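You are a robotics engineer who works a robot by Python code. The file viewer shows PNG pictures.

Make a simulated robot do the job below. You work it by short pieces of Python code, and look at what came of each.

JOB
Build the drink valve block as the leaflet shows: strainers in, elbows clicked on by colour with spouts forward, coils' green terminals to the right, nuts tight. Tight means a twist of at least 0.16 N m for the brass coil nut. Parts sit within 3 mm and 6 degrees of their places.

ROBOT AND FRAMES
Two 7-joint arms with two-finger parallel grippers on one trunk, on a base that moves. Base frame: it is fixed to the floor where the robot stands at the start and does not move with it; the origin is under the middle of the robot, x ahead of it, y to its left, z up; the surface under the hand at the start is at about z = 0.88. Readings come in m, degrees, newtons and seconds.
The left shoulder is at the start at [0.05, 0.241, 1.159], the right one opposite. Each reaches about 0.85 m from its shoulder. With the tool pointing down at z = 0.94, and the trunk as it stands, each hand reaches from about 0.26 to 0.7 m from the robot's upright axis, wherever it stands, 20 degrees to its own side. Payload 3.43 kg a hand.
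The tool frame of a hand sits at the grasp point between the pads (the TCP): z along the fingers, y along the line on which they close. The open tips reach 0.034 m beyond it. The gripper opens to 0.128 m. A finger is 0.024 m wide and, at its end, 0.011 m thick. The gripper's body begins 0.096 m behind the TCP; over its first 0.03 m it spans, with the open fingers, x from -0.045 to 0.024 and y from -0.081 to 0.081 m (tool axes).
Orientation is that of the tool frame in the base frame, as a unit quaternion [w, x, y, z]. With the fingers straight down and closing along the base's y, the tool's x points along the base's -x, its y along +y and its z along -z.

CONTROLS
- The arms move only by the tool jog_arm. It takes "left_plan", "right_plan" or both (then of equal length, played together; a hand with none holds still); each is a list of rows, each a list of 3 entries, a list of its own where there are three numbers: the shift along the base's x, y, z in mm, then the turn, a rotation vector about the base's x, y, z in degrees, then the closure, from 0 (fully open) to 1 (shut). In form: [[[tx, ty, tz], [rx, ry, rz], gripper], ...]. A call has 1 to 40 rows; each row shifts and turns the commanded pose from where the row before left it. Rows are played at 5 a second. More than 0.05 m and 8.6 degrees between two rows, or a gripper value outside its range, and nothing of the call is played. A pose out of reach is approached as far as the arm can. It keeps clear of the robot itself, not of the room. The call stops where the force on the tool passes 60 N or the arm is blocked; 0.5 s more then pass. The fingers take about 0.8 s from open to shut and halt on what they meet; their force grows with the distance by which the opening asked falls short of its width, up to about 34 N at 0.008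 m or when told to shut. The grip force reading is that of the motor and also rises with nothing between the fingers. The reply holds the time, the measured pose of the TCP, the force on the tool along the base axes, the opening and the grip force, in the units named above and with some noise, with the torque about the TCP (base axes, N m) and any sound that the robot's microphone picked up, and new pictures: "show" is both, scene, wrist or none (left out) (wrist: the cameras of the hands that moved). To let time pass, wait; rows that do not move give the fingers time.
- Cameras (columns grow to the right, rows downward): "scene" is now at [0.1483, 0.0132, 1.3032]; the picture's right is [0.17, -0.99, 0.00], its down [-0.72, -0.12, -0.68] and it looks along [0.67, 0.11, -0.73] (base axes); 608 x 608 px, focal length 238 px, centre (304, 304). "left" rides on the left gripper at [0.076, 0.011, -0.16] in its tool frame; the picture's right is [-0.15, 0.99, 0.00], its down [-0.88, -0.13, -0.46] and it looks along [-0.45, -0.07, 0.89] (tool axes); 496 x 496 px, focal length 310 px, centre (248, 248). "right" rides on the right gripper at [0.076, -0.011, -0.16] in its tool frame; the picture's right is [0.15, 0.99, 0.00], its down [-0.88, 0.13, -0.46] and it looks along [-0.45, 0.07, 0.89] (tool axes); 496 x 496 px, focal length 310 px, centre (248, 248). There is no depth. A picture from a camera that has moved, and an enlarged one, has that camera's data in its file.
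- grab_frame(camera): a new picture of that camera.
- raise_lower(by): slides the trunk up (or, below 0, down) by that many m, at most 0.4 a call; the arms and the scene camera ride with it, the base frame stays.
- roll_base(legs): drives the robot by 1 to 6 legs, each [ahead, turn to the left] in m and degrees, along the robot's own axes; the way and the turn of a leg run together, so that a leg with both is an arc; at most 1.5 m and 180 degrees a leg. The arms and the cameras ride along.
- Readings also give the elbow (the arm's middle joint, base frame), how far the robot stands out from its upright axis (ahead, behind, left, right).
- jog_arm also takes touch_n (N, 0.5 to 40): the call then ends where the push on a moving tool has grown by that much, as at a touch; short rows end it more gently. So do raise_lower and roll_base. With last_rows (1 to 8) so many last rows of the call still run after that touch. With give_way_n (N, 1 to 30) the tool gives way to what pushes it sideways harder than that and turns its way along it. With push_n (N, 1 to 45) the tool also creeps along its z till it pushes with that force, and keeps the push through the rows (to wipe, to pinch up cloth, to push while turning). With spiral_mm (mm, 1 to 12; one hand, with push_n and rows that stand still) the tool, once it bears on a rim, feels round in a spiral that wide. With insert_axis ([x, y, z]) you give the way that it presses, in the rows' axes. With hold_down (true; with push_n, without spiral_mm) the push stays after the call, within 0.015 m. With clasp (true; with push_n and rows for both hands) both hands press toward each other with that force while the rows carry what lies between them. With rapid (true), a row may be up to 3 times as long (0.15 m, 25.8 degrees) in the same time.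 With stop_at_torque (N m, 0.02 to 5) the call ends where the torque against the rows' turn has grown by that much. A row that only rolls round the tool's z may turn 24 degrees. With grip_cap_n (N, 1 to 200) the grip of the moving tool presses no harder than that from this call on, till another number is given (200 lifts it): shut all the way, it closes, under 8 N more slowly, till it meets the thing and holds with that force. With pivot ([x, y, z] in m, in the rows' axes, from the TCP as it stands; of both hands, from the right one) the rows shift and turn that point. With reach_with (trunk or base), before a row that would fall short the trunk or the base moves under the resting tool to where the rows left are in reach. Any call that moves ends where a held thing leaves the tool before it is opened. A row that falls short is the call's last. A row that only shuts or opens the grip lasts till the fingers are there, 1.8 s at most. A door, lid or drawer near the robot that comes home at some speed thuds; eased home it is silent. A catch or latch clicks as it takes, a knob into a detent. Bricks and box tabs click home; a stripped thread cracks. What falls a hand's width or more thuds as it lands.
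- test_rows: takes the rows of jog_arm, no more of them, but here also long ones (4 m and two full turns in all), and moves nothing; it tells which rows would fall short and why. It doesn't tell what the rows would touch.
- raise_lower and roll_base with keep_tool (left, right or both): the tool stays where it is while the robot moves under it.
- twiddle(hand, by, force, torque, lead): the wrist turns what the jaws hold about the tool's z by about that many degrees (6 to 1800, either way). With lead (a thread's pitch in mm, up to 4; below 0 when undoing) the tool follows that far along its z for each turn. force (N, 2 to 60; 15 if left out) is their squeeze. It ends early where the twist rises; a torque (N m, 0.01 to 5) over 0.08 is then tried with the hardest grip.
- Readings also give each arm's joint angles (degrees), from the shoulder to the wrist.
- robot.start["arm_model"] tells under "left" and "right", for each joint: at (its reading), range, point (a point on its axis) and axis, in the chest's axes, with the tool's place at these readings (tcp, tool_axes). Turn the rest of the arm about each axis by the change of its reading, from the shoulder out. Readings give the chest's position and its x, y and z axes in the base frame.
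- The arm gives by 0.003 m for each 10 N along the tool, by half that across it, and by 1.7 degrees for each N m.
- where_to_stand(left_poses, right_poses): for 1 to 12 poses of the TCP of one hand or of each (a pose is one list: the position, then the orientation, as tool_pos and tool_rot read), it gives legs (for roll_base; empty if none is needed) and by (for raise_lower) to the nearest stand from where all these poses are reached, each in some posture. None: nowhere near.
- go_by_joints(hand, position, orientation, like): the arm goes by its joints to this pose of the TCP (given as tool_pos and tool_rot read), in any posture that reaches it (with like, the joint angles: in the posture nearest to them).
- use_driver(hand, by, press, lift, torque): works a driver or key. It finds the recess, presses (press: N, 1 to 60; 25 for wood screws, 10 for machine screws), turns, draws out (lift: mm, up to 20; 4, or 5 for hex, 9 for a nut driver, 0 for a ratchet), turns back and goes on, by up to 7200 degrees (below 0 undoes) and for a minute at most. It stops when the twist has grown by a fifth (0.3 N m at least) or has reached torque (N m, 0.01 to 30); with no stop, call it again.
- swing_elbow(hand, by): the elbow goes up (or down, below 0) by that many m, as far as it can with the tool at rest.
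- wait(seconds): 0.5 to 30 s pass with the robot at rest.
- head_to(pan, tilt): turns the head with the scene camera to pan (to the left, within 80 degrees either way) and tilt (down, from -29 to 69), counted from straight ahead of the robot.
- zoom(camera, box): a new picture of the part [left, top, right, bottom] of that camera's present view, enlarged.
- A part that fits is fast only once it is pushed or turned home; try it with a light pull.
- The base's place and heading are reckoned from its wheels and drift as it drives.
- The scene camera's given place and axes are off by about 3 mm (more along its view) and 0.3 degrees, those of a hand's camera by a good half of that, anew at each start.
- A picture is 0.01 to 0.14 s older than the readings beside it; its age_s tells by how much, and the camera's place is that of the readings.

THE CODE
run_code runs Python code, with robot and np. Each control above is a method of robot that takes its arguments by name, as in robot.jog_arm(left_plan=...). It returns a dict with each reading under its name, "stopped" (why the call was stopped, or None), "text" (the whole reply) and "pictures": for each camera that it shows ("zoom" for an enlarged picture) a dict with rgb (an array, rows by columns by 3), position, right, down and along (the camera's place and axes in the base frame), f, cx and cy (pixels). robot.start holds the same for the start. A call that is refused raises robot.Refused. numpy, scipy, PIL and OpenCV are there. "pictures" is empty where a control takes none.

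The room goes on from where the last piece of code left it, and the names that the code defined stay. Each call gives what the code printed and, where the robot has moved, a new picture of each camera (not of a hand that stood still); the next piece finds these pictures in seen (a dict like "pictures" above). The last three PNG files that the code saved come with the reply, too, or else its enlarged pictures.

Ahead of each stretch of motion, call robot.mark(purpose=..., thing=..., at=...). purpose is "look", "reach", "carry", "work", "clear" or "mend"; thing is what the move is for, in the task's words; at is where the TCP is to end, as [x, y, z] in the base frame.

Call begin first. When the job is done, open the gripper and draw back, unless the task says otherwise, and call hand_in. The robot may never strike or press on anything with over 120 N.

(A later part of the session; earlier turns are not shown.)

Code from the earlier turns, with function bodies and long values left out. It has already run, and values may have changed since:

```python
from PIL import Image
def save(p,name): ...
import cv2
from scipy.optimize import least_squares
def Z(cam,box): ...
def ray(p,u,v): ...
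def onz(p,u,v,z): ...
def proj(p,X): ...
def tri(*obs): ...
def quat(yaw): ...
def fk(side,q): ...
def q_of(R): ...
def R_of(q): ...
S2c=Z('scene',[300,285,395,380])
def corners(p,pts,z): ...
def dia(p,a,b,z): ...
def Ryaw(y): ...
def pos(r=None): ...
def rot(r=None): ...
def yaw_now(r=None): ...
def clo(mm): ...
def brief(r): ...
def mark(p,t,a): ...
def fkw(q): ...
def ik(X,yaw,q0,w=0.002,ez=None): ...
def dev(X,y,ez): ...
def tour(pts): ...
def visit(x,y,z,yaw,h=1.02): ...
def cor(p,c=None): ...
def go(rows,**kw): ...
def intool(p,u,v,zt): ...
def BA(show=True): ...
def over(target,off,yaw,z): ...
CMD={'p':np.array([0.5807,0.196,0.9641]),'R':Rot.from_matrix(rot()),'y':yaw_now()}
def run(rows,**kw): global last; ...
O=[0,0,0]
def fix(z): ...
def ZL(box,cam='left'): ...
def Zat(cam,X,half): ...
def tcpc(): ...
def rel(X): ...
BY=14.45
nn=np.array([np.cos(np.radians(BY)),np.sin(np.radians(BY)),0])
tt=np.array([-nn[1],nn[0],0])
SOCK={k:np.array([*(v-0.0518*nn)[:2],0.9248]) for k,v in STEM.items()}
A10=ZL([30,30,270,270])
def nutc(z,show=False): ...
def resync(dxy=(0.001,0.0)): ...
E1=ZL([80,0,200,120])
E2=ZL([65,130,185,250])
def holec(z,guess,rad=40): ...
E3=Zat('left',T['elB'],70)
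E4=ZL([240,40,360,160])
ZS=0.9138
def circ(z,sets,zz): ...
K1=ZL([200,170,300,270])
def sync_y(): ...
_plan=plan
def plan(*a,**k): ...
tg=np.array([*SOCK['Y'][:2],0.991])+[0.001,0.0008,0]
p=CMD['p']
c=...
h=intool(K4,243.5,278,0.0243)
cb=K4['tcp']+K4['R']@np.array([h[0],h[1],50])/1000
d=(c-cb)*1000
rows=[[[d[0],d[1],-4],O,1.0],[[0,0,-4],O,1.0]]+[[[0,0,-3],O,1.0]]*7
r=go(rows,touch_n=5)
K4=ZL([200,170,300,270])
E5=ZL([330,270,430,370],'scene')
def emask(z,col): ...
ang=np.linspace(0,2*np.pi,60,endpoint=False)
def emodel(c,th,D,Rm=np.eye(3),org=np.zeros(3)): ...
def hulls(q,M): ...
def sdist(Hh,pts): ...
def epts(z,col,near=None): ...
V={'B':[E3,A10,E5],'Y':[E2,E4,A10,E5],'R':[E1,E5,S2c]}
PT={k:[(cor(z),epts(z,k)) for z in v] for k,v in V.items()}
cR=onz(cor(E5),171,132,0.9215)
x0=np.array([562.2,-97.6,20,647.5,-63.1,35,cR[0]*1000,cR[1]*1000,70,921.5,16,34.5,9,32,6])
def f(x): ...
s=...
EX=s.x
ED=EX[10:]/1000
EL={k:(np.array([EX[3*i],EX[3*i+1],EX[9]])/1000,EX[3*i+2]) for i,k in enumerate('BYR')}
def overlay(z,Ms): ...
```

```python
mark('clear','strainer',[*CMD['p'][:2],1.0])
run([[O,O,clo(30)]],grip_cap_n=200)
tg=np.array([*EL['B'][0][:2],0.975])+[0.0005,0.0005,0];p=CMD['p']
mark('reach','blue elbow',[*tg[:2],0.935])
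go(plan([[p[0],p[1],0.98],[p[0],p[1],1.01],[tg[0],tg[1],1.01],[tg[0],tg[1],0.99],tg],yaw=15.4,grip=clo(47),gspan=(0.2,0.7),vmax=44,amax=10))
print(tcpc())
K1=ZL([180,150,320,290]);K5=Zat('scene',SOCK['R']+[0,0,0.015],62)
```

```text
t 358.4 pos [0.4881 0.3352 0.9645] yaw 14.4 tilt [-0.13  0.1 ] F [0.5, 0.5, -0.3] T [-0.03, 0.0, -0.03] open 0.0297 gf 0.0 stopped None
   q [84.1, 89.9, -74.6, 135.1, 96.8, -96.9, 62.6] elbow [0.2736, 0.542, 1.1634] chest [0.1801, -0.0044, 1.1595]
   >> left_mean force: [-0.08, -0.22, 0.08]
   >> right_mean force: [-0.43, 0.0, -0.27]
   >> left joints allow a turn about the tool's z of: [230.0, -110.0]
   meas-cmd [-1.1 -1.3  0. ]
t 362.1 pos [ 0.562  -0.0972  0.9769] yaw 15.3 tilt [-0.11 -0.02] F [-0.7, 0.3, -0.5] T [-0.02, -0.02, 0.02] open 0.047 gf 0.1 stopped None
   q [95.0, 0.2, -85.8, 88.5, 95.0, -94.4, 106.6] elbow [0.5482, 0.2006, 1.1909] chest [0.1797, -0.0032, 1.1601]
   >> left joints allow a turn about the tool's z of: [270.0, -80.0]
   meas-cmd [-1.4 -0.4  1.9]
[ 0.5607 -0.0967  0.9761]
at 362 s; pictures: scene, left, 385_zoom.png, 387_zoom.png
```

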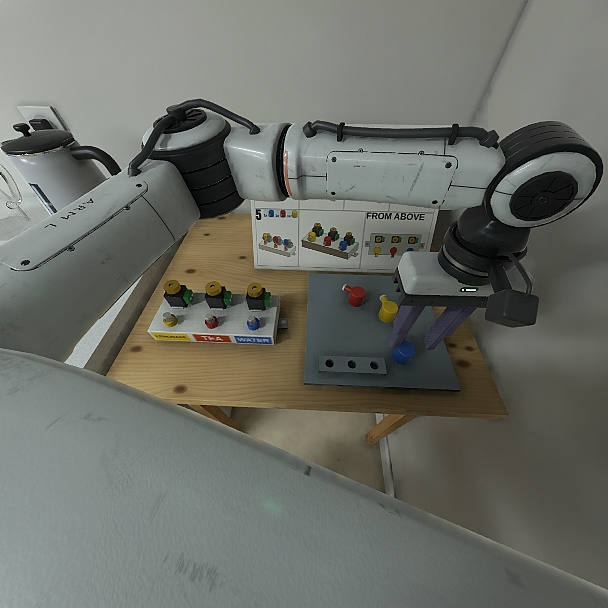

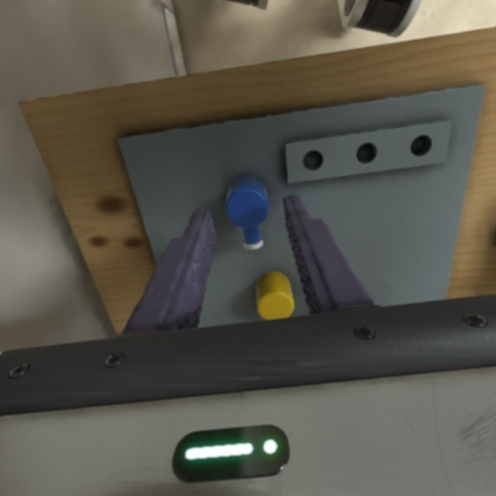

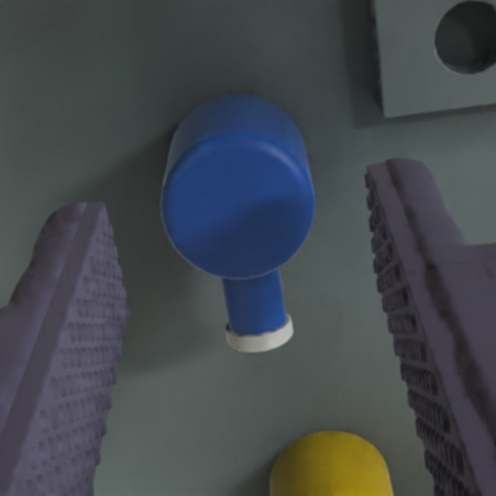

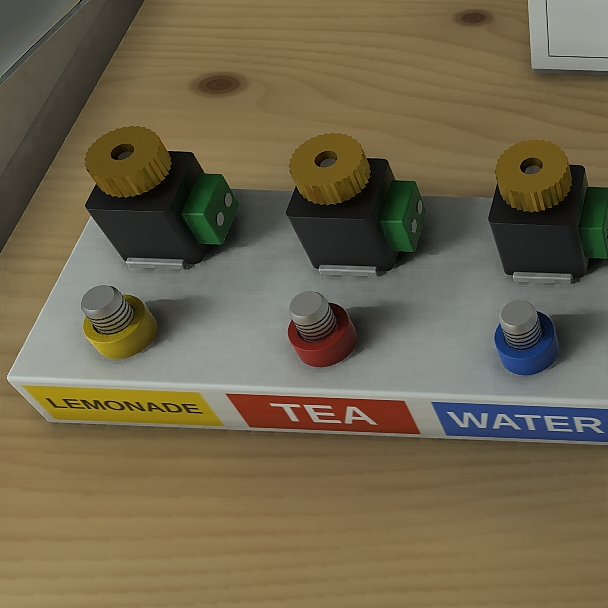

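```python
ED=np.array([16,35,10,30,6.3])/1000;ZE=0.9225
def efit(z,pts,c0,th0,ztop):
    q=cor(z);pts=np.array(pts,float)
    def f(x):
        M=emodel(np.array([x[0]/1000,x[1]/1000,ztop]),x[2],ED);dd=(M[0][0]-q['position'])@q['along']
        s=sdist(hulls(q,M),pts)*dd/q['f']*1000;u=s[:2].min(0);return np.where(np.abs(s[2])<np.abs(u),s[2],u)
    s=least_squares(f,[c0[0]*1000,c0[1]*1000,th0],loss='soft_l1',f_scale=0.4,jac=lambda x:np.stack([(f(x+np.eye(3)[i]*0.05)-f(x-np.eye(3)[i]*0.05))/0.1 for i in range(3)],1))
    print('fit',np.round(s.x,1),'rms',np.sqrt(np.mean(s.fun**2)).round(2),'mean',s.fun.mean().round(2));return np.array([s.x[0]/1000,s.x[1]/1000,ztop]),s.x[2]
c,th=efit(K1,[(236,95),(190,113),(285,113),(167,160),(308,160),(161,203),(315,203),(180,252),(298,252),(205,272),(224,290),(228,318),(282,285),(286,312)],*EL['B'],ZE)
tg=rel([c[0],c[1],0.934])
go(plan([tg+[0,0,0.02],tg],yaw=(th+15.4)/2,vmax=16,amax=8))
run([[O,O,1.0]])
print(tcpc())
K3=ZL([180,160,320,300])
```

```text
fit [561.6 -97.3  15.7] rms 0.3 mean -0.13
t 363.6 pos [ 0.5633 -0.0989  0.9336] yaw 15.3 tilt [-0.11 -0.02] F [-0.3, 0.6, 0.6] T [-0.02, -0.03, -0.01] open 0.047 gf 0.0 stopped None
   q [90.8, 0.2, -89.1, 88.9, 90.9, -91.0, 106.6] elbow [0.5486, 0.2003, 1.1658] chest [0.1798, -0.0031, 1.1601]
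   >> left joints allow a turn about the tool's z of: [270.0, -70.0]
   meas-cmd [-1.  -1.5  0.7]
t 364.6 pos [ 0.5634 -0.0987  0.9333] yaw 15.3 tilt [-0.11 -0.02] F [0.8, -0.1, 0.1] T [-0.01, 0.02, -0.02] open 0.031 gf 34.4 stopped None
   q [90.8, 0.2, -89.1, 88.9, 90.9, -90.9, 106.7] elbow [0.5496, 0.204, 1.1634] chest [0.1798, -0.0031, 1.1601]
   >> left_mean force: [-0.06, -0.21, -0.04]
   >> right_mean force: [-0.16, -0.09, 0.07]
   >> left joints allow a turn about the tool's z of: [270.0, -70.0]
   meas-cmd [-0.9 -1.3  0.4]
[ 0.5623 -0.0968  0.9332]
at 365 s; pictures: scene, left, 394_zoom.png
```

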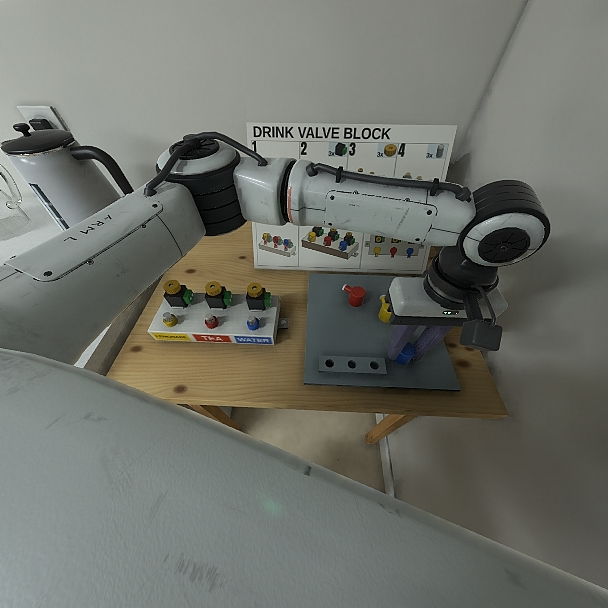

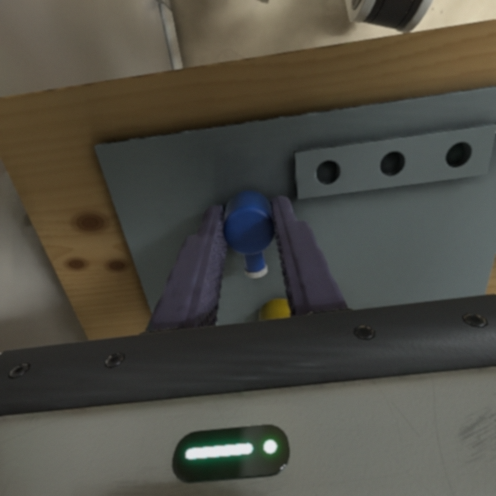

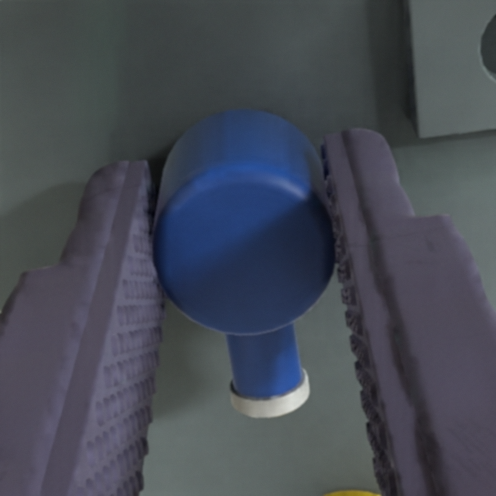

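```python
c,th=efit(K3,[(240,110),(195,124),(290,124),(166,160),(318,153),(153,245),(335,250),(176,305),(315,303),(205,327),(229,345),(233,378),(296,337),(301,368)],c,th,ZE)
def inhand(z,c,th):
    R=z['R'];hh=R.T@(c-z['tcp'])*1000;y=np.degrees(np.arctan2(-R[1,0],-R[0,0]));return hh,(th-y+180)%360-180
hE,dth=inhand(K3,c,th);print(hE,dth)
SOCK['B'][:2]=[0.5305,0.1822];SOCK['R'][:2]=[0.5103,0.259];SOCK['Y'][:2]=[0.4897,0.336]
yw=BY-180-dth
tg=over(SOCK['B'],hE,yw,0.995)+[0.0005,0.0005,0]
mark('carry','blue elbow',[*SOCK['B'][:2],0.959])
p=CMD['p']
rows=plan([[p[0],p[1],0.95],[p[0],p[1],1.012],[tg[0],tg[1],1.012],tg],yaw=yw,yspan=(0.08,0.92),vmax=30,amax=10,wmax=8.4);print(len(rows))
go(rows)
print(tcpc())
K4=ZL([180,160,320,300]);K6=ZL([60,60,320,320]);K5=Zat('scene',SOCK['B']+[0,0,0.025],45)
```

```text
fit [562.1 -96.3  15.8] rms 0.38 mean -0.26
[ 0.0154  0.4558 10.6872] 0.45339445181949145
27
t 370.3 pos [0.5271 0.1835 0.9944] yaw -165.9 tilt [ 0.01 -0.11] F [0.4, -0.2, 0.0] T [0.01, -0.04, 0.0] open 0.031 gf 33.9 stopped None
   q [91.2, 54.3, -75.6, 128.8, 100.3, -101.4, -87.6] elbow [0.4501, 0.4643, 1.1697] chest [0.1801, -0.0037, 1.1586]
   >> left joints allow a turn about the tool's z of: [80.0, -260.0]
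   meas-cmd [-3.8  0.4 -0.6]
[0.5278 0.1831 0.9946]
at 370 s; pictures: scene, left, 399_zoom.png, 400_zoom.png, 402_zoom.png
```

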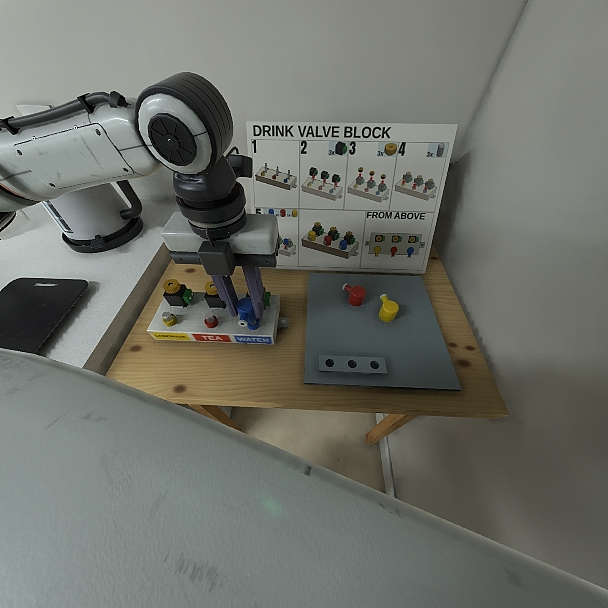

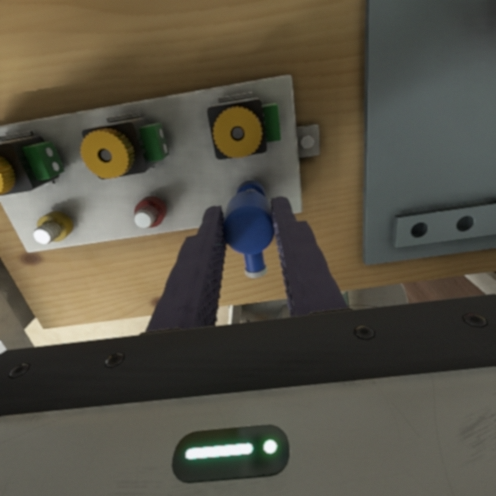

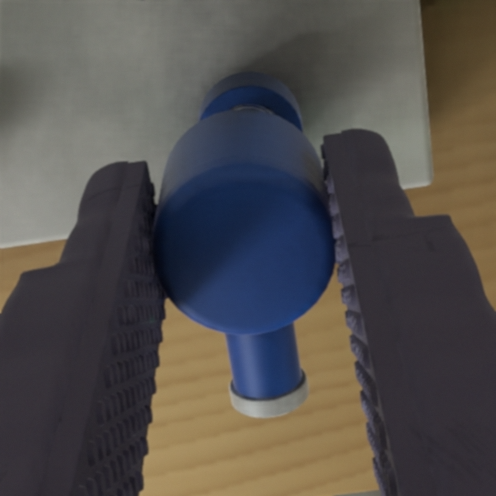

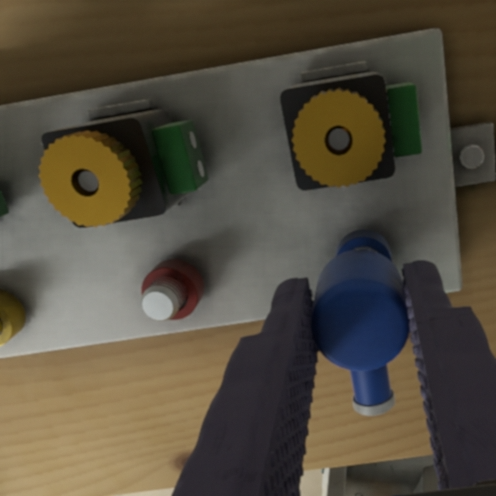

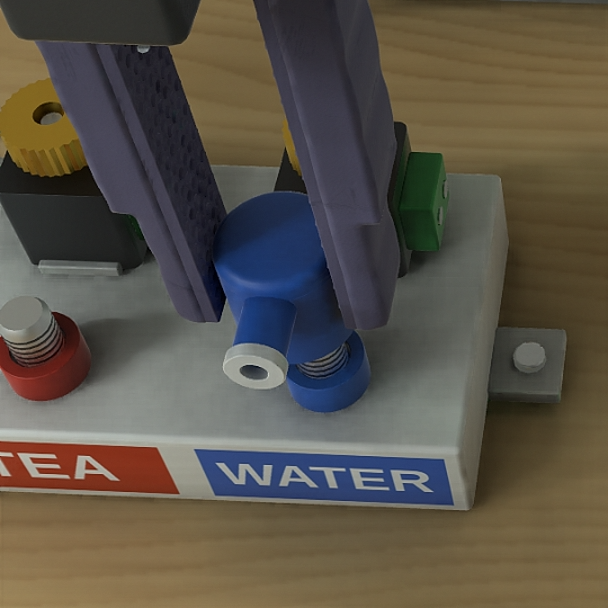

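```python
q=cor(K6);nB=onz(q,339,140,0.964);nR=onz(q,85,182.5,0.964);print(nB,nR,'block yaw',np.degrees(np.arctan2(*(nR-nB)[[1,0]]))-90)
s1=nB-0.0518*nn
q=cor(K4);P_=np.array([onz(q,u,v,0.9257)[:2] for u,v in [(201,118),(217,97),(250,86),(285,100),(302,126)]])
s2=least_squares(lambda c:(np.linalg.norm(P_-c,axis=1)-0.0115)*1000,SOCK['B'][:2]).x
cE,thE=efit(K4,[(240,110),(195,124),(290,124),(166,160),(318,153),(153,245),(335,250),(176,305),(315,303),(205,327),(228,345),(232,378),(295,337),(300,368)],K4['tcp'],BY-180,K4['tcp'][2]-hE[2]/1000)
print(s1,s2,cE,thE)
d=((s1[:2]+s2)/2-cE[:2])*1000;print(d)
assert np.hypot(*d)<4.5
rows=[[[d[0]*0.9,d[1]*0.9,-4],O,1.0]]+[[[0,0,-4],O,1.0]]*3+[[[0,0,-3],O,1.0]]*7
r=go(rows,touch_n=7)
print(tcpc())
K4=ZL([180,160,320,300]);K5=Zat('scene',SOCK['B']+[0,0,0.015],45)
```

```text
[0.5811 0.1946 0.964 ] [0.5607 0.2724 0.964 ] block yaw 14.725426261212391
fit [ 528.   182.7 -165.5] rms 0.36 mean -0.23
[0.531  0.1817 0.964 ] [0.5302 0.1815] [0.528  0.1827 0.9839] -165.54855383516846
[ 2.6184 -1.1304]
t 373.3 pos [0.5296 0.1803 0.9605] yaw -166.4 tilt [0. 0.] F [-3.7, 0.0, -1.3] T [-0.04, -0.03, 0.01] open 0.031 gf 33.5 stopped stopped in row 11 (left hand): the force on the tool changed by as much as was asked; the commanded pose now lies on the row's line, as far along as the tool got
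   q [88.4, 54.8, -79.8, 129.4, 94.9, -97.3, -88.9] elbow [0.4455, 0.4687, 1.1568] chest [0.1791, -0.0049, 1.158]
   >> left joints allow a turn about the tool's z of: [80.0, -260.0]
   >> heard: snap
   >> stopped in row 11 (left hand): the force on the tool changed by as much as was asked; the commanded pose now lies on the row's line, as far along as the tool got
   meas-cmd [-3.6 -1.8  0. ]
[0.5307 0.1812 0.9587]
at 373 s; pictures: scene, left, 407_zoom.png, 409_zoom.png
```

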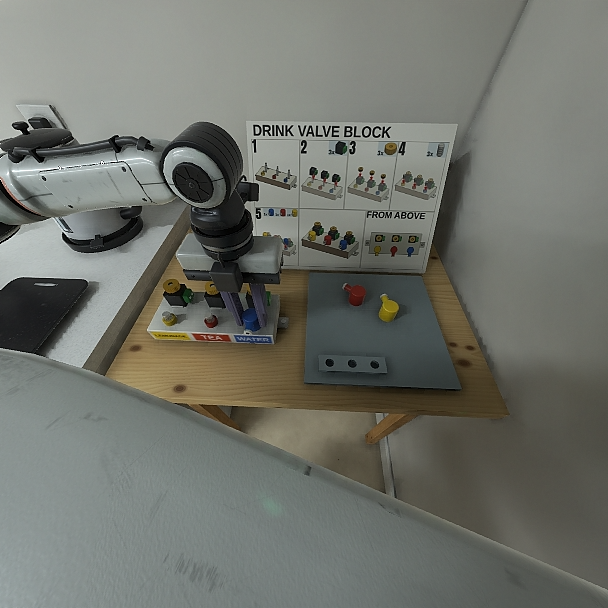

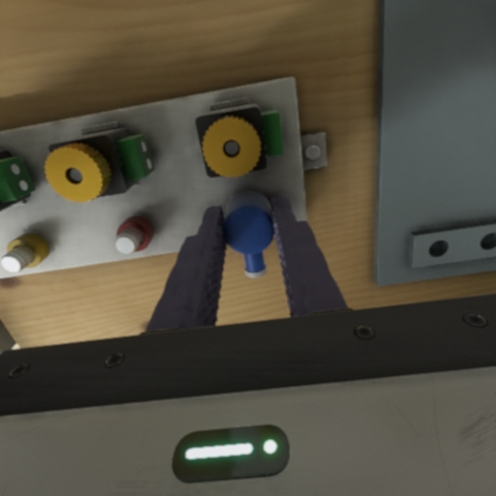

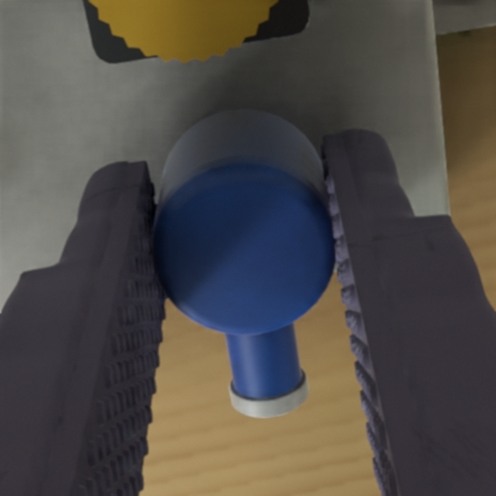

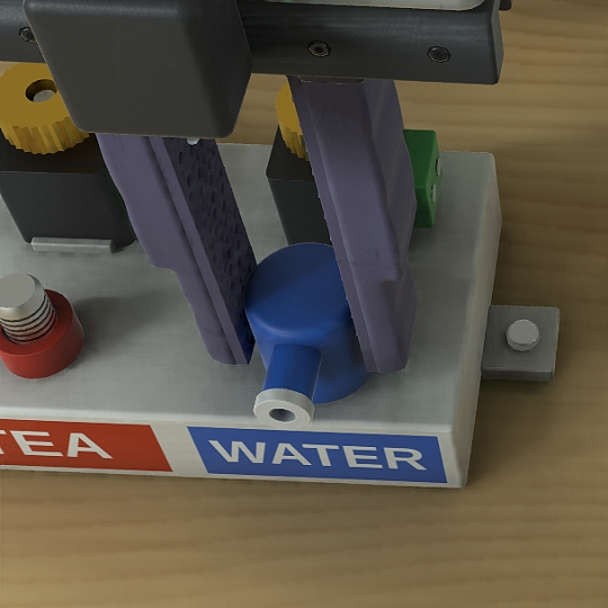

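```python
mark('work','blue elbow',[*SOCK['B'][:2],0.959])
r=run([[[-0.6,0,-2],[0,0,0.3],1.0],[[0,0,-2],O,1.0],[O,O,1.0],[O,O,1.0]]);print(tcpc())
```

```text
t 374.2 pos [0.5297 0.1802 0.9604] yaw -166.0 tilt [ 0.13 -0.1 ] F [-1.8, 0.9, 8.0] T [0.03, 0.04, -0.03] open 0.031 gf 33.8 stopped None
   q [86.5, 54.6, -78.1, 129.4, 94.2, -98.2, -88.4] elbow [0.4477, 0.4684, 1.1528] chest [0.1807, -0.0043, 1.1579]
   >> left_mean force: [-1.36, 0.61, 7.73]
   >> right_mean force: [-0.18, -0.21, -0.23]
   >> left joints allow a turn about the tool's z of: [80.0, -260.0]
   meas-cmd [-2.9 -1.9  3.9]
[0.5295 0.1816 0.9595]
at 374 s; pictures: scene
```

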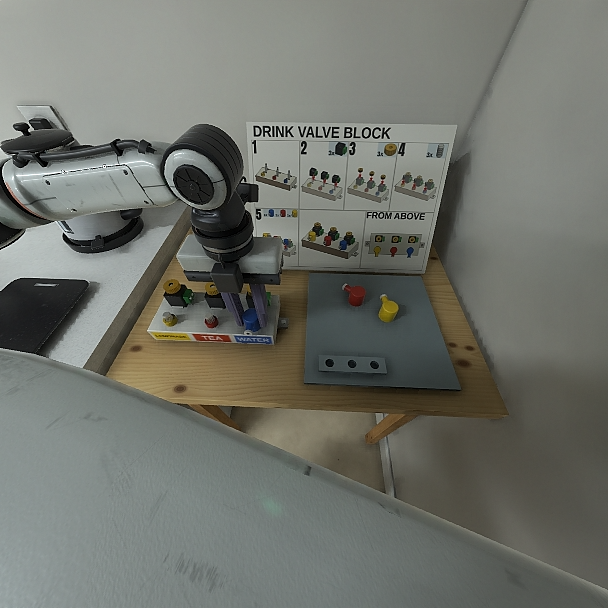

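```python
r=run([[[0,0,3],O,1.0],[[0,0,2],O,1.0],[O,O,1.0],[O,O,1.0]]);print(tcpc())
K5=Zat('scene',SOCK['B']+[0,0,0.015],45)
```

```text
t 375.1 pos [0.5295 0.1803 0.9605] yaw -166.0 tilt [ 0.13 -0.1 ] F [-0.4, -0.1, -5.9] T [0.01, -0.02, 0.0] open 0.031 gf 34.3 stopped None
   q [86.6, 54.6, -78.0, 129.6, 94.3, -98.2, -88.3] elbow [0.4477, 0.4684, 1.1528] chest [0.1796, -0.0026, 1.1591]
   >> left_mean force: [-0.37, -0.3, -6.2]
   >> right_mean force: [0.42, 0.01, -0.21]
   >> left joints allow a turn about the tool's z of: [80.0, -260.0]
   meas-cmd [-3.1 -1.8 -1. ]
[0.5293 0.1817 0.9596]
at 375 s; pictures: scene, 417_zoom.png
```

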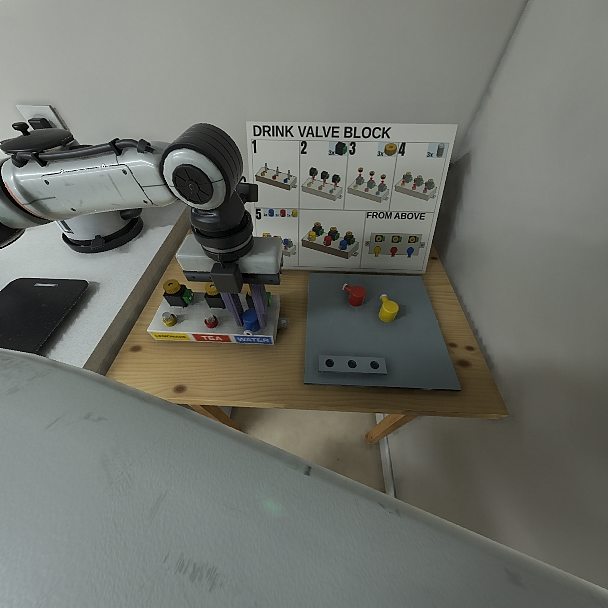

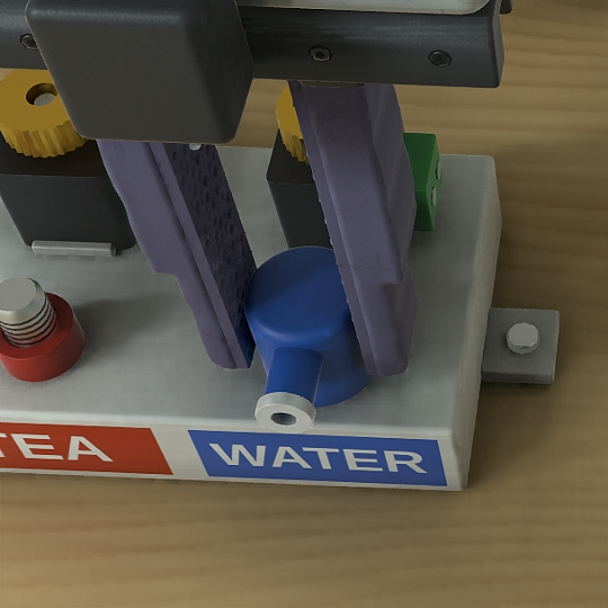

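```python
mark('clear','blue elbow',[*SOCK['B'][:2],1.01])
run([[[0,0,-1],O,clo(47)]])
tg=np.array([*EL['R'][0][:2],0.975])+[0.001,0.0005,0];p=CMD['p']
mark('reach','red elbow',[*tg[:2],0.934])
go(plan([[p[0],p[1],0.985],[p[0],p[1],1.025],[tg[0],tg[1],1.025],[tg[0],tg[1],0.99],tg],yaw=EL['R'][1]-180,yspan=(0.15,0.9),vmax=36,amax=10))
print(tcpc())
K1=ZL([180,130,320,270]);K5=Zat('scene',SOCK['B']+[0,0,0.015],45)
```

```text
t 375.8 pos [0.5322 0.1821 0.9602] yaw -166.0 tilt [ 0.13 -0.1 ] F [-0.1, 0.0, -0.5] T [-0.01, 0.0, 0.03] open 0.0469 gf 0.0 stopped None
   q [86.6, 54.7, -77.9, 129.3, 94.4, -98.3, -88.5] elbow [0.4456, 0.4671, 1.1534] chest [0.1794, -0.0027, 1.1594]
   >> left joints allow a turn about the tool's z of: [80.0, -260.0]
   meas-cmd [-0.4 -0.  -0.3]
t 378.9 pos [0.6679 0.0049 0.9765] yaw -113.9 tilt [-0.12  0.19] F [-0.6, -0.3, 0.1] T [0.01, 0.02, 0.0] open 0.0469 gf 0.0 stopped None
   q [95.4, 14.2, -87.6, 81.5, 94.6, -94.6, -43.9] elbow [0.5484, 0.2785, 1.1898] chest [0.181, -0.0037, 1.1583]
   >> left joints allow a turn about the tool's z of: [120.0, -220.0]
   meas-cmd [-1.5 -1.   1.5]
[0.6668 0.0042 0.9765]
at 379 s; pictures: scene, left, 423_zoom.png, 425_zoom.png
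```

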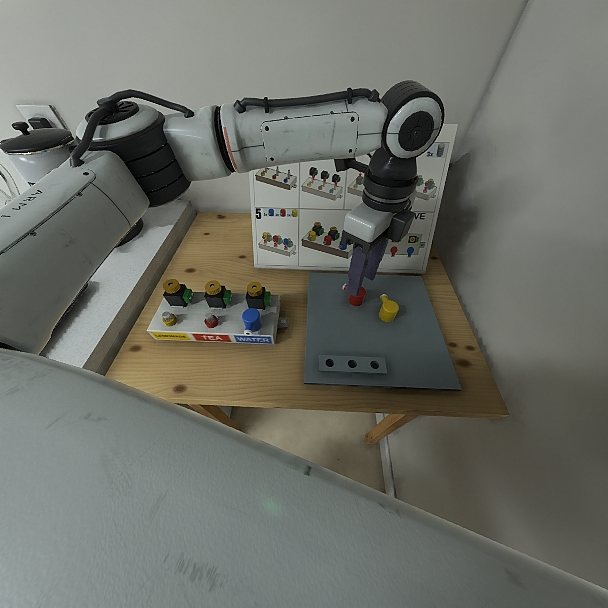

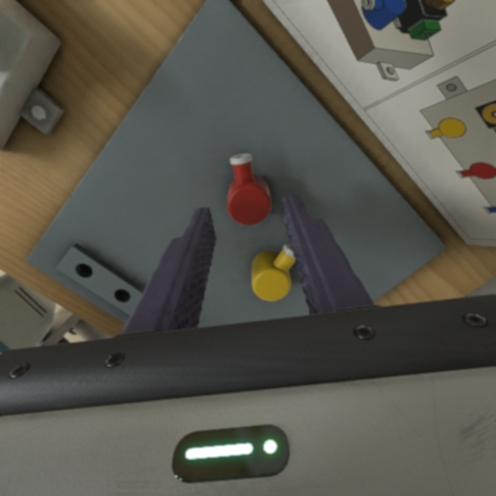

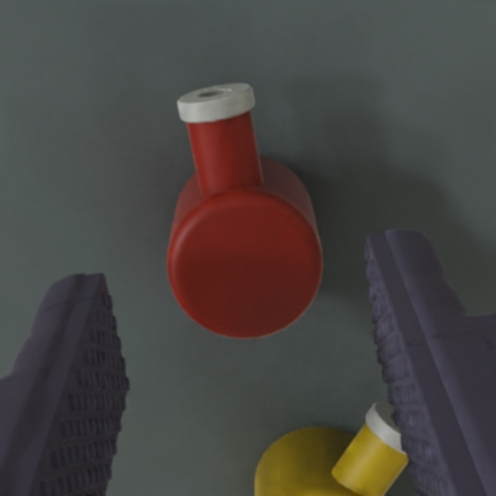

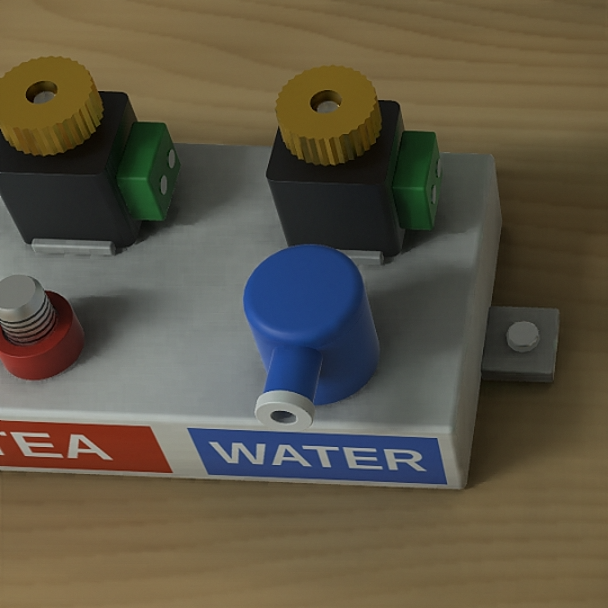

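```python
c,th=efit(K1,[(188,130),(195,168),(251,120),(259,152),(182,192),(285,164),(308,193),(167,258),(323,260),(187,314),(305,311),(245,338),(215,333),(275,333)],*EL['R'],ZE)
tg=rel([c[0],c[1],0.934])
go(plan([tg+[0,0,0.02],tg],yaw=(th+EL['R'][1])/2-180,vmax=16,amax=8))
run([[O,O,1.0]])
print(tcpc())
K3=ZL([180,140,320,280])
```

```text
fit [668.2   5.5  68.4] rms 0.12 mean 0.0
t 380.3 pos [0.6687 0.0048 0.9336] yaw -113.3 tilt [0.03 0.16] F [0.2, -0.2, 0.0] T [0.0, 0.0, 0.03] open 0.0469 gf 0.2 stopped None
   q [91.1, 14.6, -89.5, 82.1, 91.0, -91.0, -43.1] elbow [0.5483, 0.2776, 1.1628] chest [0.181, -0.0037, 1.1583]
   >> left joints allow a turn about the tool's z of: [130.0, -210.0]
   meas-cmd [-2.1 -2.4  1.1]
t 381.1 pos [0.6687 0.0049 0.9334] yaw -112.7 tilt [-0.16  0.03] F [0.5, 0.5, -0.1] T [-0.01, -0.01, 0.02] open 0.0311 gf 34.1 stopped None
   q [91.1, 14.7, -89.5, 82.2, 91.0, -91.0, -42.6] elbow [0.5483, 0.2776, 1.1628] chest [0.181, -0.0037, 1.1583]
   >> left_mean force: [0.07, 0.24, -0.51]
   >> right_mean force: [-0.03, -0.34, 0.12]
   >> left joints allow a turn about the tool's z of: [130.0, -210.0]
   meas-cmd [-2.1 -2.3  0.9]
[0.6688 0.0055 0.9329]
at 381 s; pictures: scene, left, 432_zoom.png
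```

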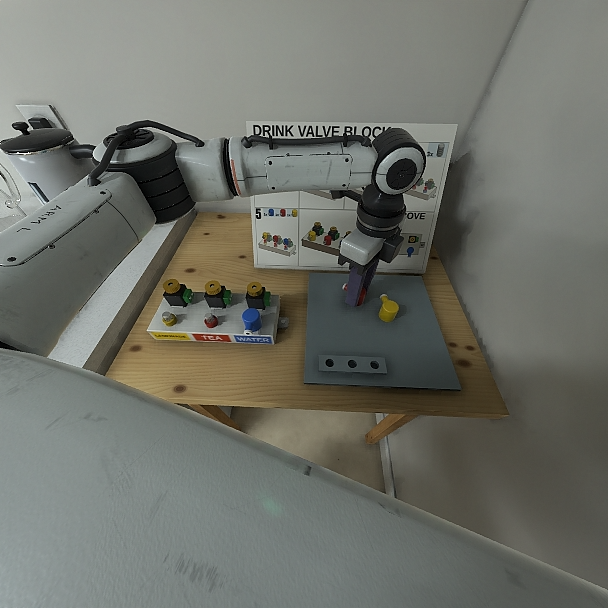

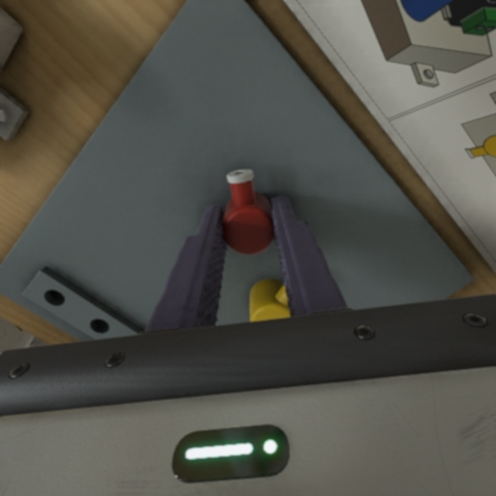

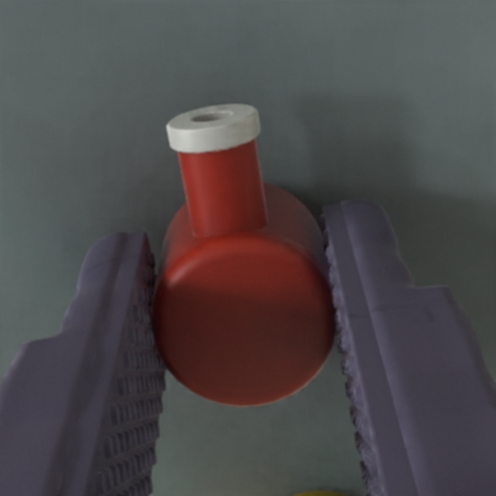

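```python
PTS=[(179,160),(186,198),(257,150),(263,182),(172,220),(290,193),(315,222),(152,315),(335,318),(176,378),(312,378),(245,406),(210,400),(280,400)]
c,th=efit(K3,PTS,c,th,ZE)
hE,dth=inhand(K3,c,th);print(hE,dth)
yw=BY+((180-dth+180)%360-180);print(yw)
tg=over(SOCK['R'],hE,yw,0.996)+[0.0015,0.001,0]
mark('carry','red elbow',[*SOCK['R'][:2],0.959])
p=CMD['p']
rows=plan([[p[0],p[1],0.955],[p[0],p[1],1.04],[tg[0]+0.02,tg[1]-0.04,1.04],[tg[0],tg[1],1.035],tg],yaw=yw,yspan=(0.08,0.9),vmax=34,amax=10,wmax=8.4);print(len(rows))
go(rows)
print(tcpc())
K4=ZL([180,140,320,280]);K6=ZL([300,140,420,300]);K5=Zat('scene',SOCK['R']+[0,0,0.025],45)
```

```text
fit [669.1   5.8  67.6] rms 0.32 mean -0.21
[ 0.3579  0.1802 10.3527] -179.5917932146391
14.041793214639096
21
t 385.6 pos [0.5105 0.2581 0.9982] yaw 13.8 tilt [-0.48  0.17] F [0.8, -0.5, -0.2] T [-0.05, 0.0, 0.04] open 0.0311 gf 33.7 stopped None
   q [104.9, 71.6, -89.1, 132.6, 103.9, -98.1, 78.5] elbow [0.3668, 0.5195, 1.1874] chest [0.181, -0.0037, 1.1578]
   >> left joints allow a turn about the tool's z of: [250.0, -90.0]
   meas-cmd [-1.7 -1.8  2.2]
[0.5109 0.2597 0.9967]
at 386 s; pictures: scene, left, 437_zoom.png, 438_zoom.png, 440_zoom.png
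```

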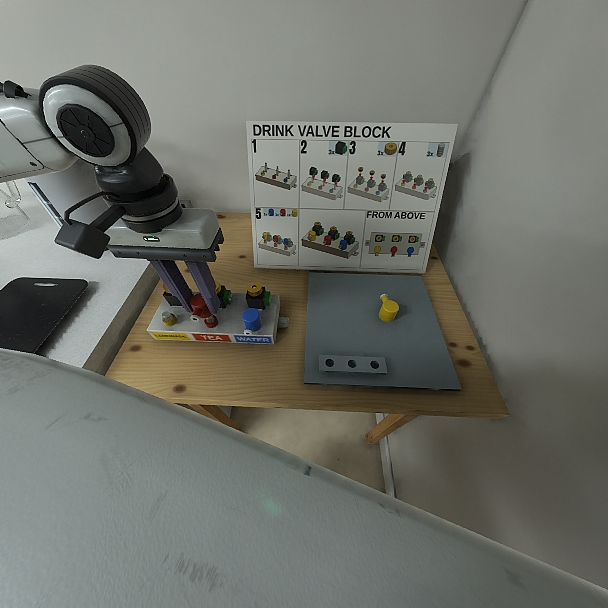

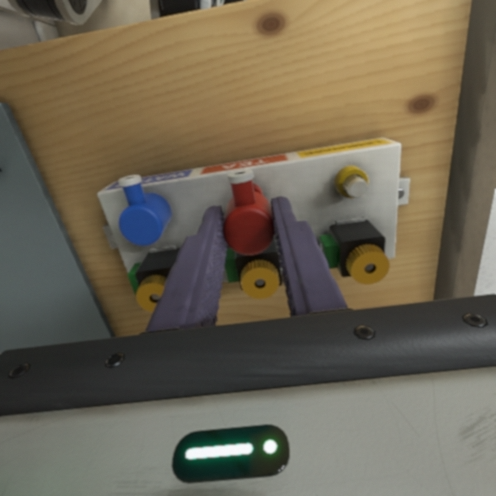

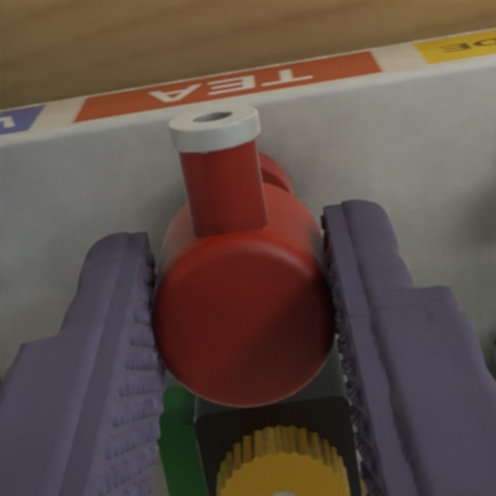

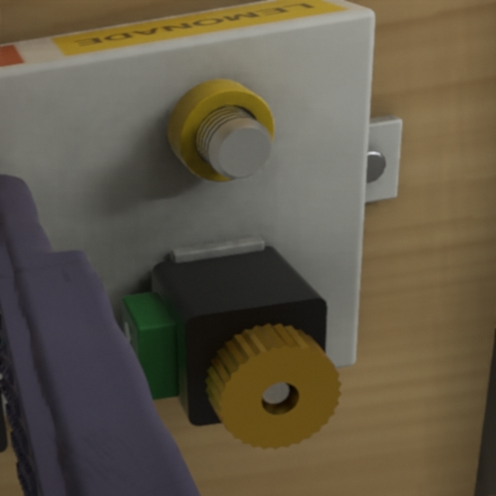

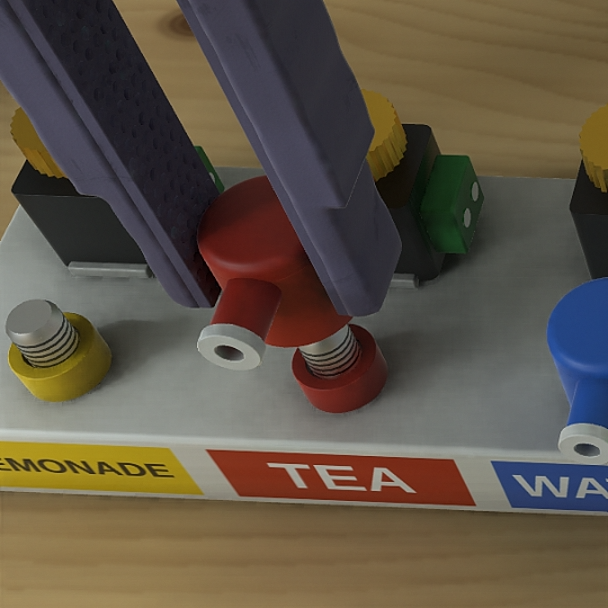

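```python
q=cor(K6);s1=onz(q,244,150,0.9395)-0.08*tt;s2=onz(q,280,398,0.964)-0.08*tt-0.0518*nn
s3=circ(K6,[([(182,135),(197,103),(230,91),(260,103),(274,128),(195,168),(220,181)],0.0115)],0.9257)-0.08*tt
PTS2=[(180,160),(187,198)]+PTS[2:]
cE,thE=efit(K4,PTS2,K4['tcp'],BY+180,K4['tcp'][2]-hE[2]/1000)
print(s1,s2,s3,SOCK['R'],cE,thE)
d=((s1+s3+SOCK['R'])/3-cE)[:2]*1000;print(d)
assert np.hypot(*d)<3
rows=[[[d[0]*0.9,d[1]*0.9,-5],[0,-0.2,float(np.clip(BY+180-thE,-1,1))],1.0]]+[[[0,0,-4.5],O,1.0]]*3+[[[0,0,-3],O,1.0]]*8
r=go(rows,touch_n=9)
print(tcpc())
K4=ZL([180,140,320,280]);K5=Zat('scene',SOCK['R']+[0,0,0.015],45)
```

```text
res [-0.39  0.3  -0.45 -1.02 -0.28 -1.09 -0.27]
fit [510.4 260.  194.3] rms 0.3 mean -0.22
[0.5092 0.2597 0.9395] [0.5097 0.2604 0.964 ] [0.5097 0.2603 0.9257] [0.5103 0.259  0.9257] [0.5104 0.26   0.9863] 194.25486946406488
[-0.633 -0.329]
t 388.7 pos [0.511  0.258  0.9591] yaw 14.1 tilt [-0.11 -0.01] F [-2.6, 0.5, 1.1] T [-0.03, 0.09, 0.01] open 0.0311 gf 33.9 stopped stopped in row 12 (left hand): the force on the tool changed by as much as was asked; the commanded pose now lies on the row's line, as far along as the tool got
   q [101.9, 72.9, -94.4, 134.5, 97.4, -92.5, 78.4] elbow [0.3639, 0.5209, 1.1793] chest [0.1807, -0.0038, 1.1584]
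   >> left joints allow a turn about the tool's z of: [250.0, -90.0]
   >> heard: snap
   >> stopped in row 12 (left hand): the force on the tool changed by as much as was asked; the commanded pose now lies on the row's line, as far along as the tool got
   meas-cmd [-0.6 -1.6  0. ]
[0.5102 0.2596 0.9583]
at 389 s; pictures: scene, left, 445_zoom.png, 447_zoom.png
```

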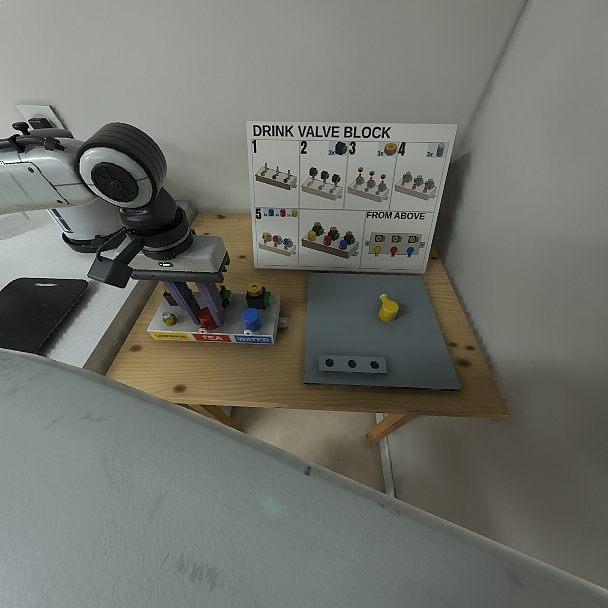

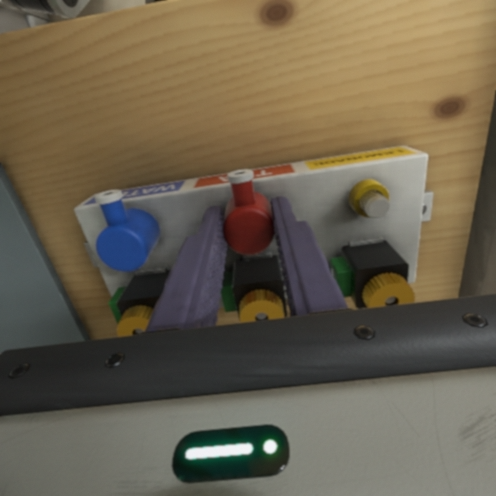

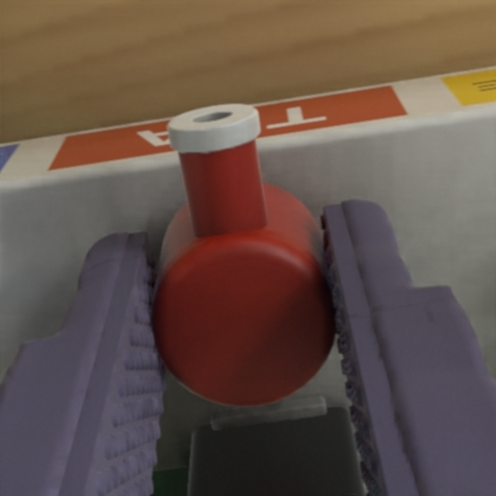

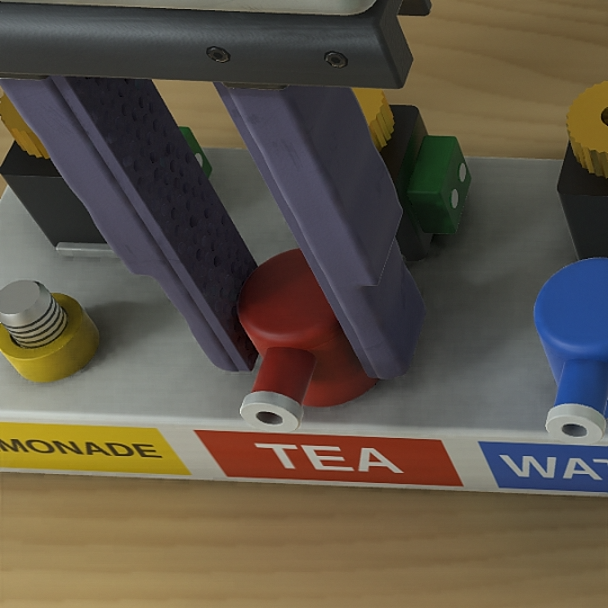

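```python
mark('work','red elbow',[*SOCK['R'][:2],0.959])
r=run([[[-0.4,0,-2],O,1.0],[[0,0,-1.5],O,1.0],[O,O,1.0],[O,O,1.0]]);z0=pos()[2]
r=run([[[0,0,3],O,1.0],[[0,0,2.2],O,1.0],[O,O,1.0],[O,O,1.0]]);print(tcpc())
assert r['left_mean force'][2]<-2.5 and pos()[2]-z0<0.0025
mark('clear','red elbow',[*SOCK['R'][:2],1.01])
run([[[0,0,-1],O,clo(47)]])
tg=np.array([*EL['Y'][0][:2],0.975])+[0.001,0.001,0];p=CMD['p']
mark('reach','yellow elbow',[*tg[:2],0.934])
go(plan([[p[0],p[1],0.99],[p[0],p[1],1.032],[tg[0],tg[1],1.028],[tg[0],tg[1],0.99],tg],yaw=EL['Y'][1],yspan=(0.15,0.9),vmax=42,amax=10))
print(tcpc())
K1=ZL([180,150,320,290]);K5=Zat('scene',SOCK['R']+[0,0,0.015],62)
```

```text
t 389.6 pos [0.5109 0.258  0.9591] yaw 14.1 tilt [0. 0.] F [-1.5, 0.4, 8.6] T [-0.09, 0.1, -0.01] open 0.0311 gf 33.5 stopped None
   q [101.8, 72.9, -94.4, 134.6, 97.3, -92.5, 78.5] elbow [0.3642, 0.5215, 1.1793] chest [0.1805, -0.0039, 1.1586]
   >> left_mean force: [-0.78, 0.7, 8.26]
   >> right_mean force: [-0.15, 0.08, 0.4]
   >> left joints allow a turn about the tool's z of: [250.0, -90.0]
   meas-cmd [-0.3 -1.6  3.5]
t 390.5 pos [0.5109 0.258  0.9591] yaw 14.1 tilt [0. 0.] F [-0.4, 0.0, -5.5] T [-0.04, 0.02, 0.03] open 0.0311 gf 33.9 stopped None
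   q [101.8, 72.9, -94.2, 134.7, 97.4, -92.6, 78.6] elbow [0.3642, 0.5215, 1.1793] chest [0.1813, -0.0035, 1.1584]
   >> left_mean force: [-0.52, 0.54, -4.41]
   >> right_mean force: [-0.08, 0.09, 0.16]
   >> left joints allow a turn about the tool's z of: [250.0, -90.0]
   meas-cmd [-0.3 -1.6 -1.7]
[0.5101 0.2596 0.9584]
t 391.4 pos [0.5109 0.2573 0.961 ] yaw 14.1 tilt [0. 0.] F [0.0, -0.1, 0.0] T [0.02, -0.01, 0.01] open 0.0467 gf 0.1 stopped None
   q [101.9, 72.9, -94.1, 134.6, 97.6, -92.7, 78.6] elbow [0.3643, 0.5198, 1.1778] chest [0.181, -0.0036, 1.1586]
   >> left joints allow a turn about the tool's z of: [250.0, -90.0]
   meas-cmd [-0.3 -2.3  1.2]
t 394.7 pos [ 0.6474 -0.063   0.9779] yaw 27.3 tilt [ 0.14 -0.08] F [0.2, -1.1, -0.5] T [0.01, -0.01, 0.02] open 0.0467 gf 0.2 stopped None
   q [101.2, 3.7, -95.3, 75.9, 102.0, -88.3, 101.5] elbow [0.5456, 0.2223, 1.2174] chest [0.181, -0.0037, 1.1585]
   >> left joints allow a turn about the tool's z of: [270.0, -70.0]
   meas-cmd [-1.6 -1.2  2.9]
[ 0.6464 -0.0619  0.9752]
at 395 s; pictures: scene, left, 456_zoom.png, 458_zoom.png
```

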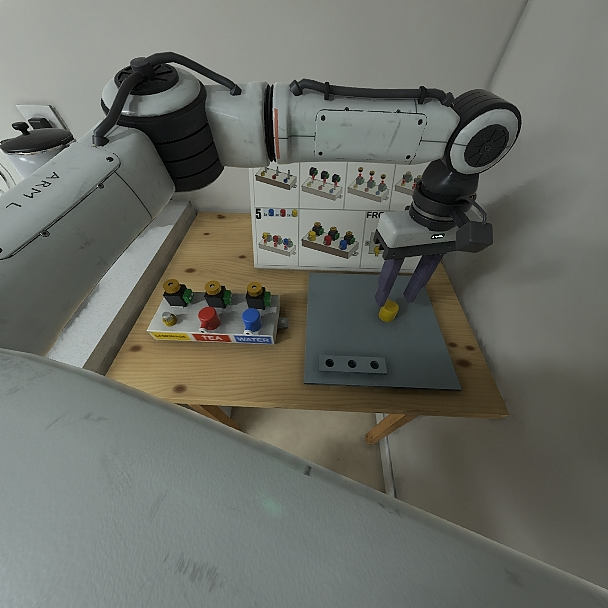

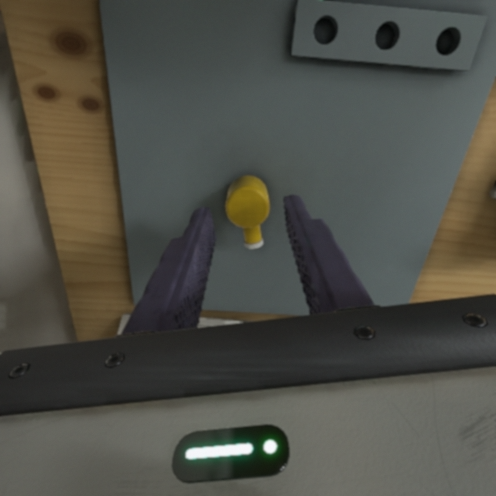

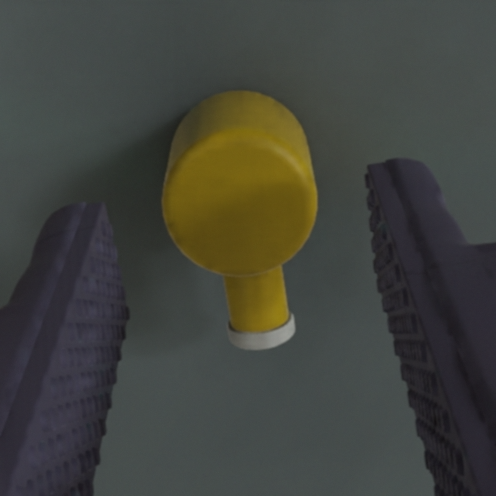

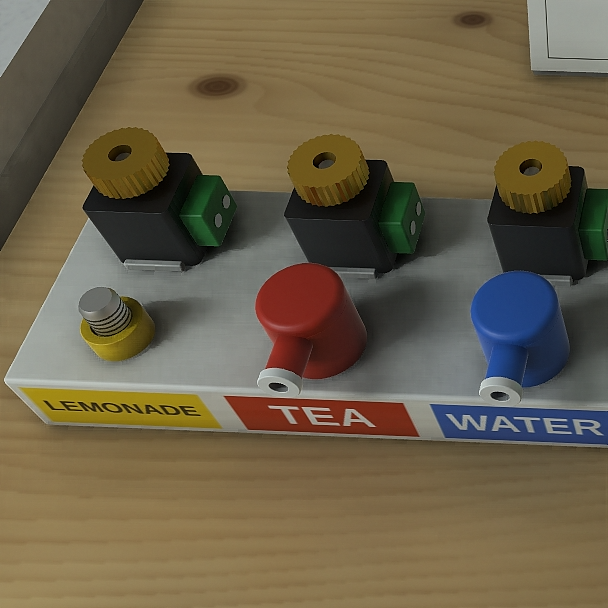

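```python
c,th=efit(K1,[(238,90),(192,108),(287,108),(168,157),(311,158),(162,200),(318,200),(182,250),(301,249),(207,270),(226,288),(230,316),(284,283),(288,310)],*EL['Y'],ZE)
tg=rel([c[0],c[1],0.934])
go(plan([tg+[0,0,0.02],tg],yaw=th,vmax=16,amax=8))
run([[O,O,1.0]])
print(tcpc())
K3=ZL([180,160,320,300])
```

```text
fit [646.7 -62.4  27.6] rms 0.23 mean -0.05
t 396.1 pos [ 0.6467 -0.0635  0.9329] yaw 27.3 tilt [0.11 0.03] F [0.6, -0.2, 0.2] T [0.02, 0.02, 0.02] open 0.0467 gf 0.1 stopped None
   q [97.0, 3.7, -97.4, 76.8, 98.4, -84.8, 102.2] elbow [0.5501, 0.2221, 1.1956] chest [0.181, -0.0037, 1.1585]
   >> left joints allow a turn about the tool's z of: [270.0, -70.0]
   meas-cmd [-2.5 -1.2 -0.9]
t 397.5 pos [ 0.6476 -0.0627  0.9338] yaw 27.3 tilt [ 0.14 -0.08] F [-0.8, -0.6, 0.0] T [-0.02, 0.01, -0.01] open 0.0311 gf 33.8 stopped None
   q [97.0, 3.7, -97.4, 76.8, 98.4, -84.8, 102.2] elbow [0.5501, 0.2221, 1.1956] chest [0.181, -0.0037, 1.1585]
   >> left_mean force: [-0.15, 0.0, 0.07]
   >> right_mean force: [0.07, 0.06, -0.15]
   >> left joints allow a turn about the tool's z of: [270.0, -70.0]
   meas-cmd [-1.6 -0.4  0. ]
[ 0.6477 -0.0637  0.9334]
at 398 s; pictures: scene, left, 465_zoom.png
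```

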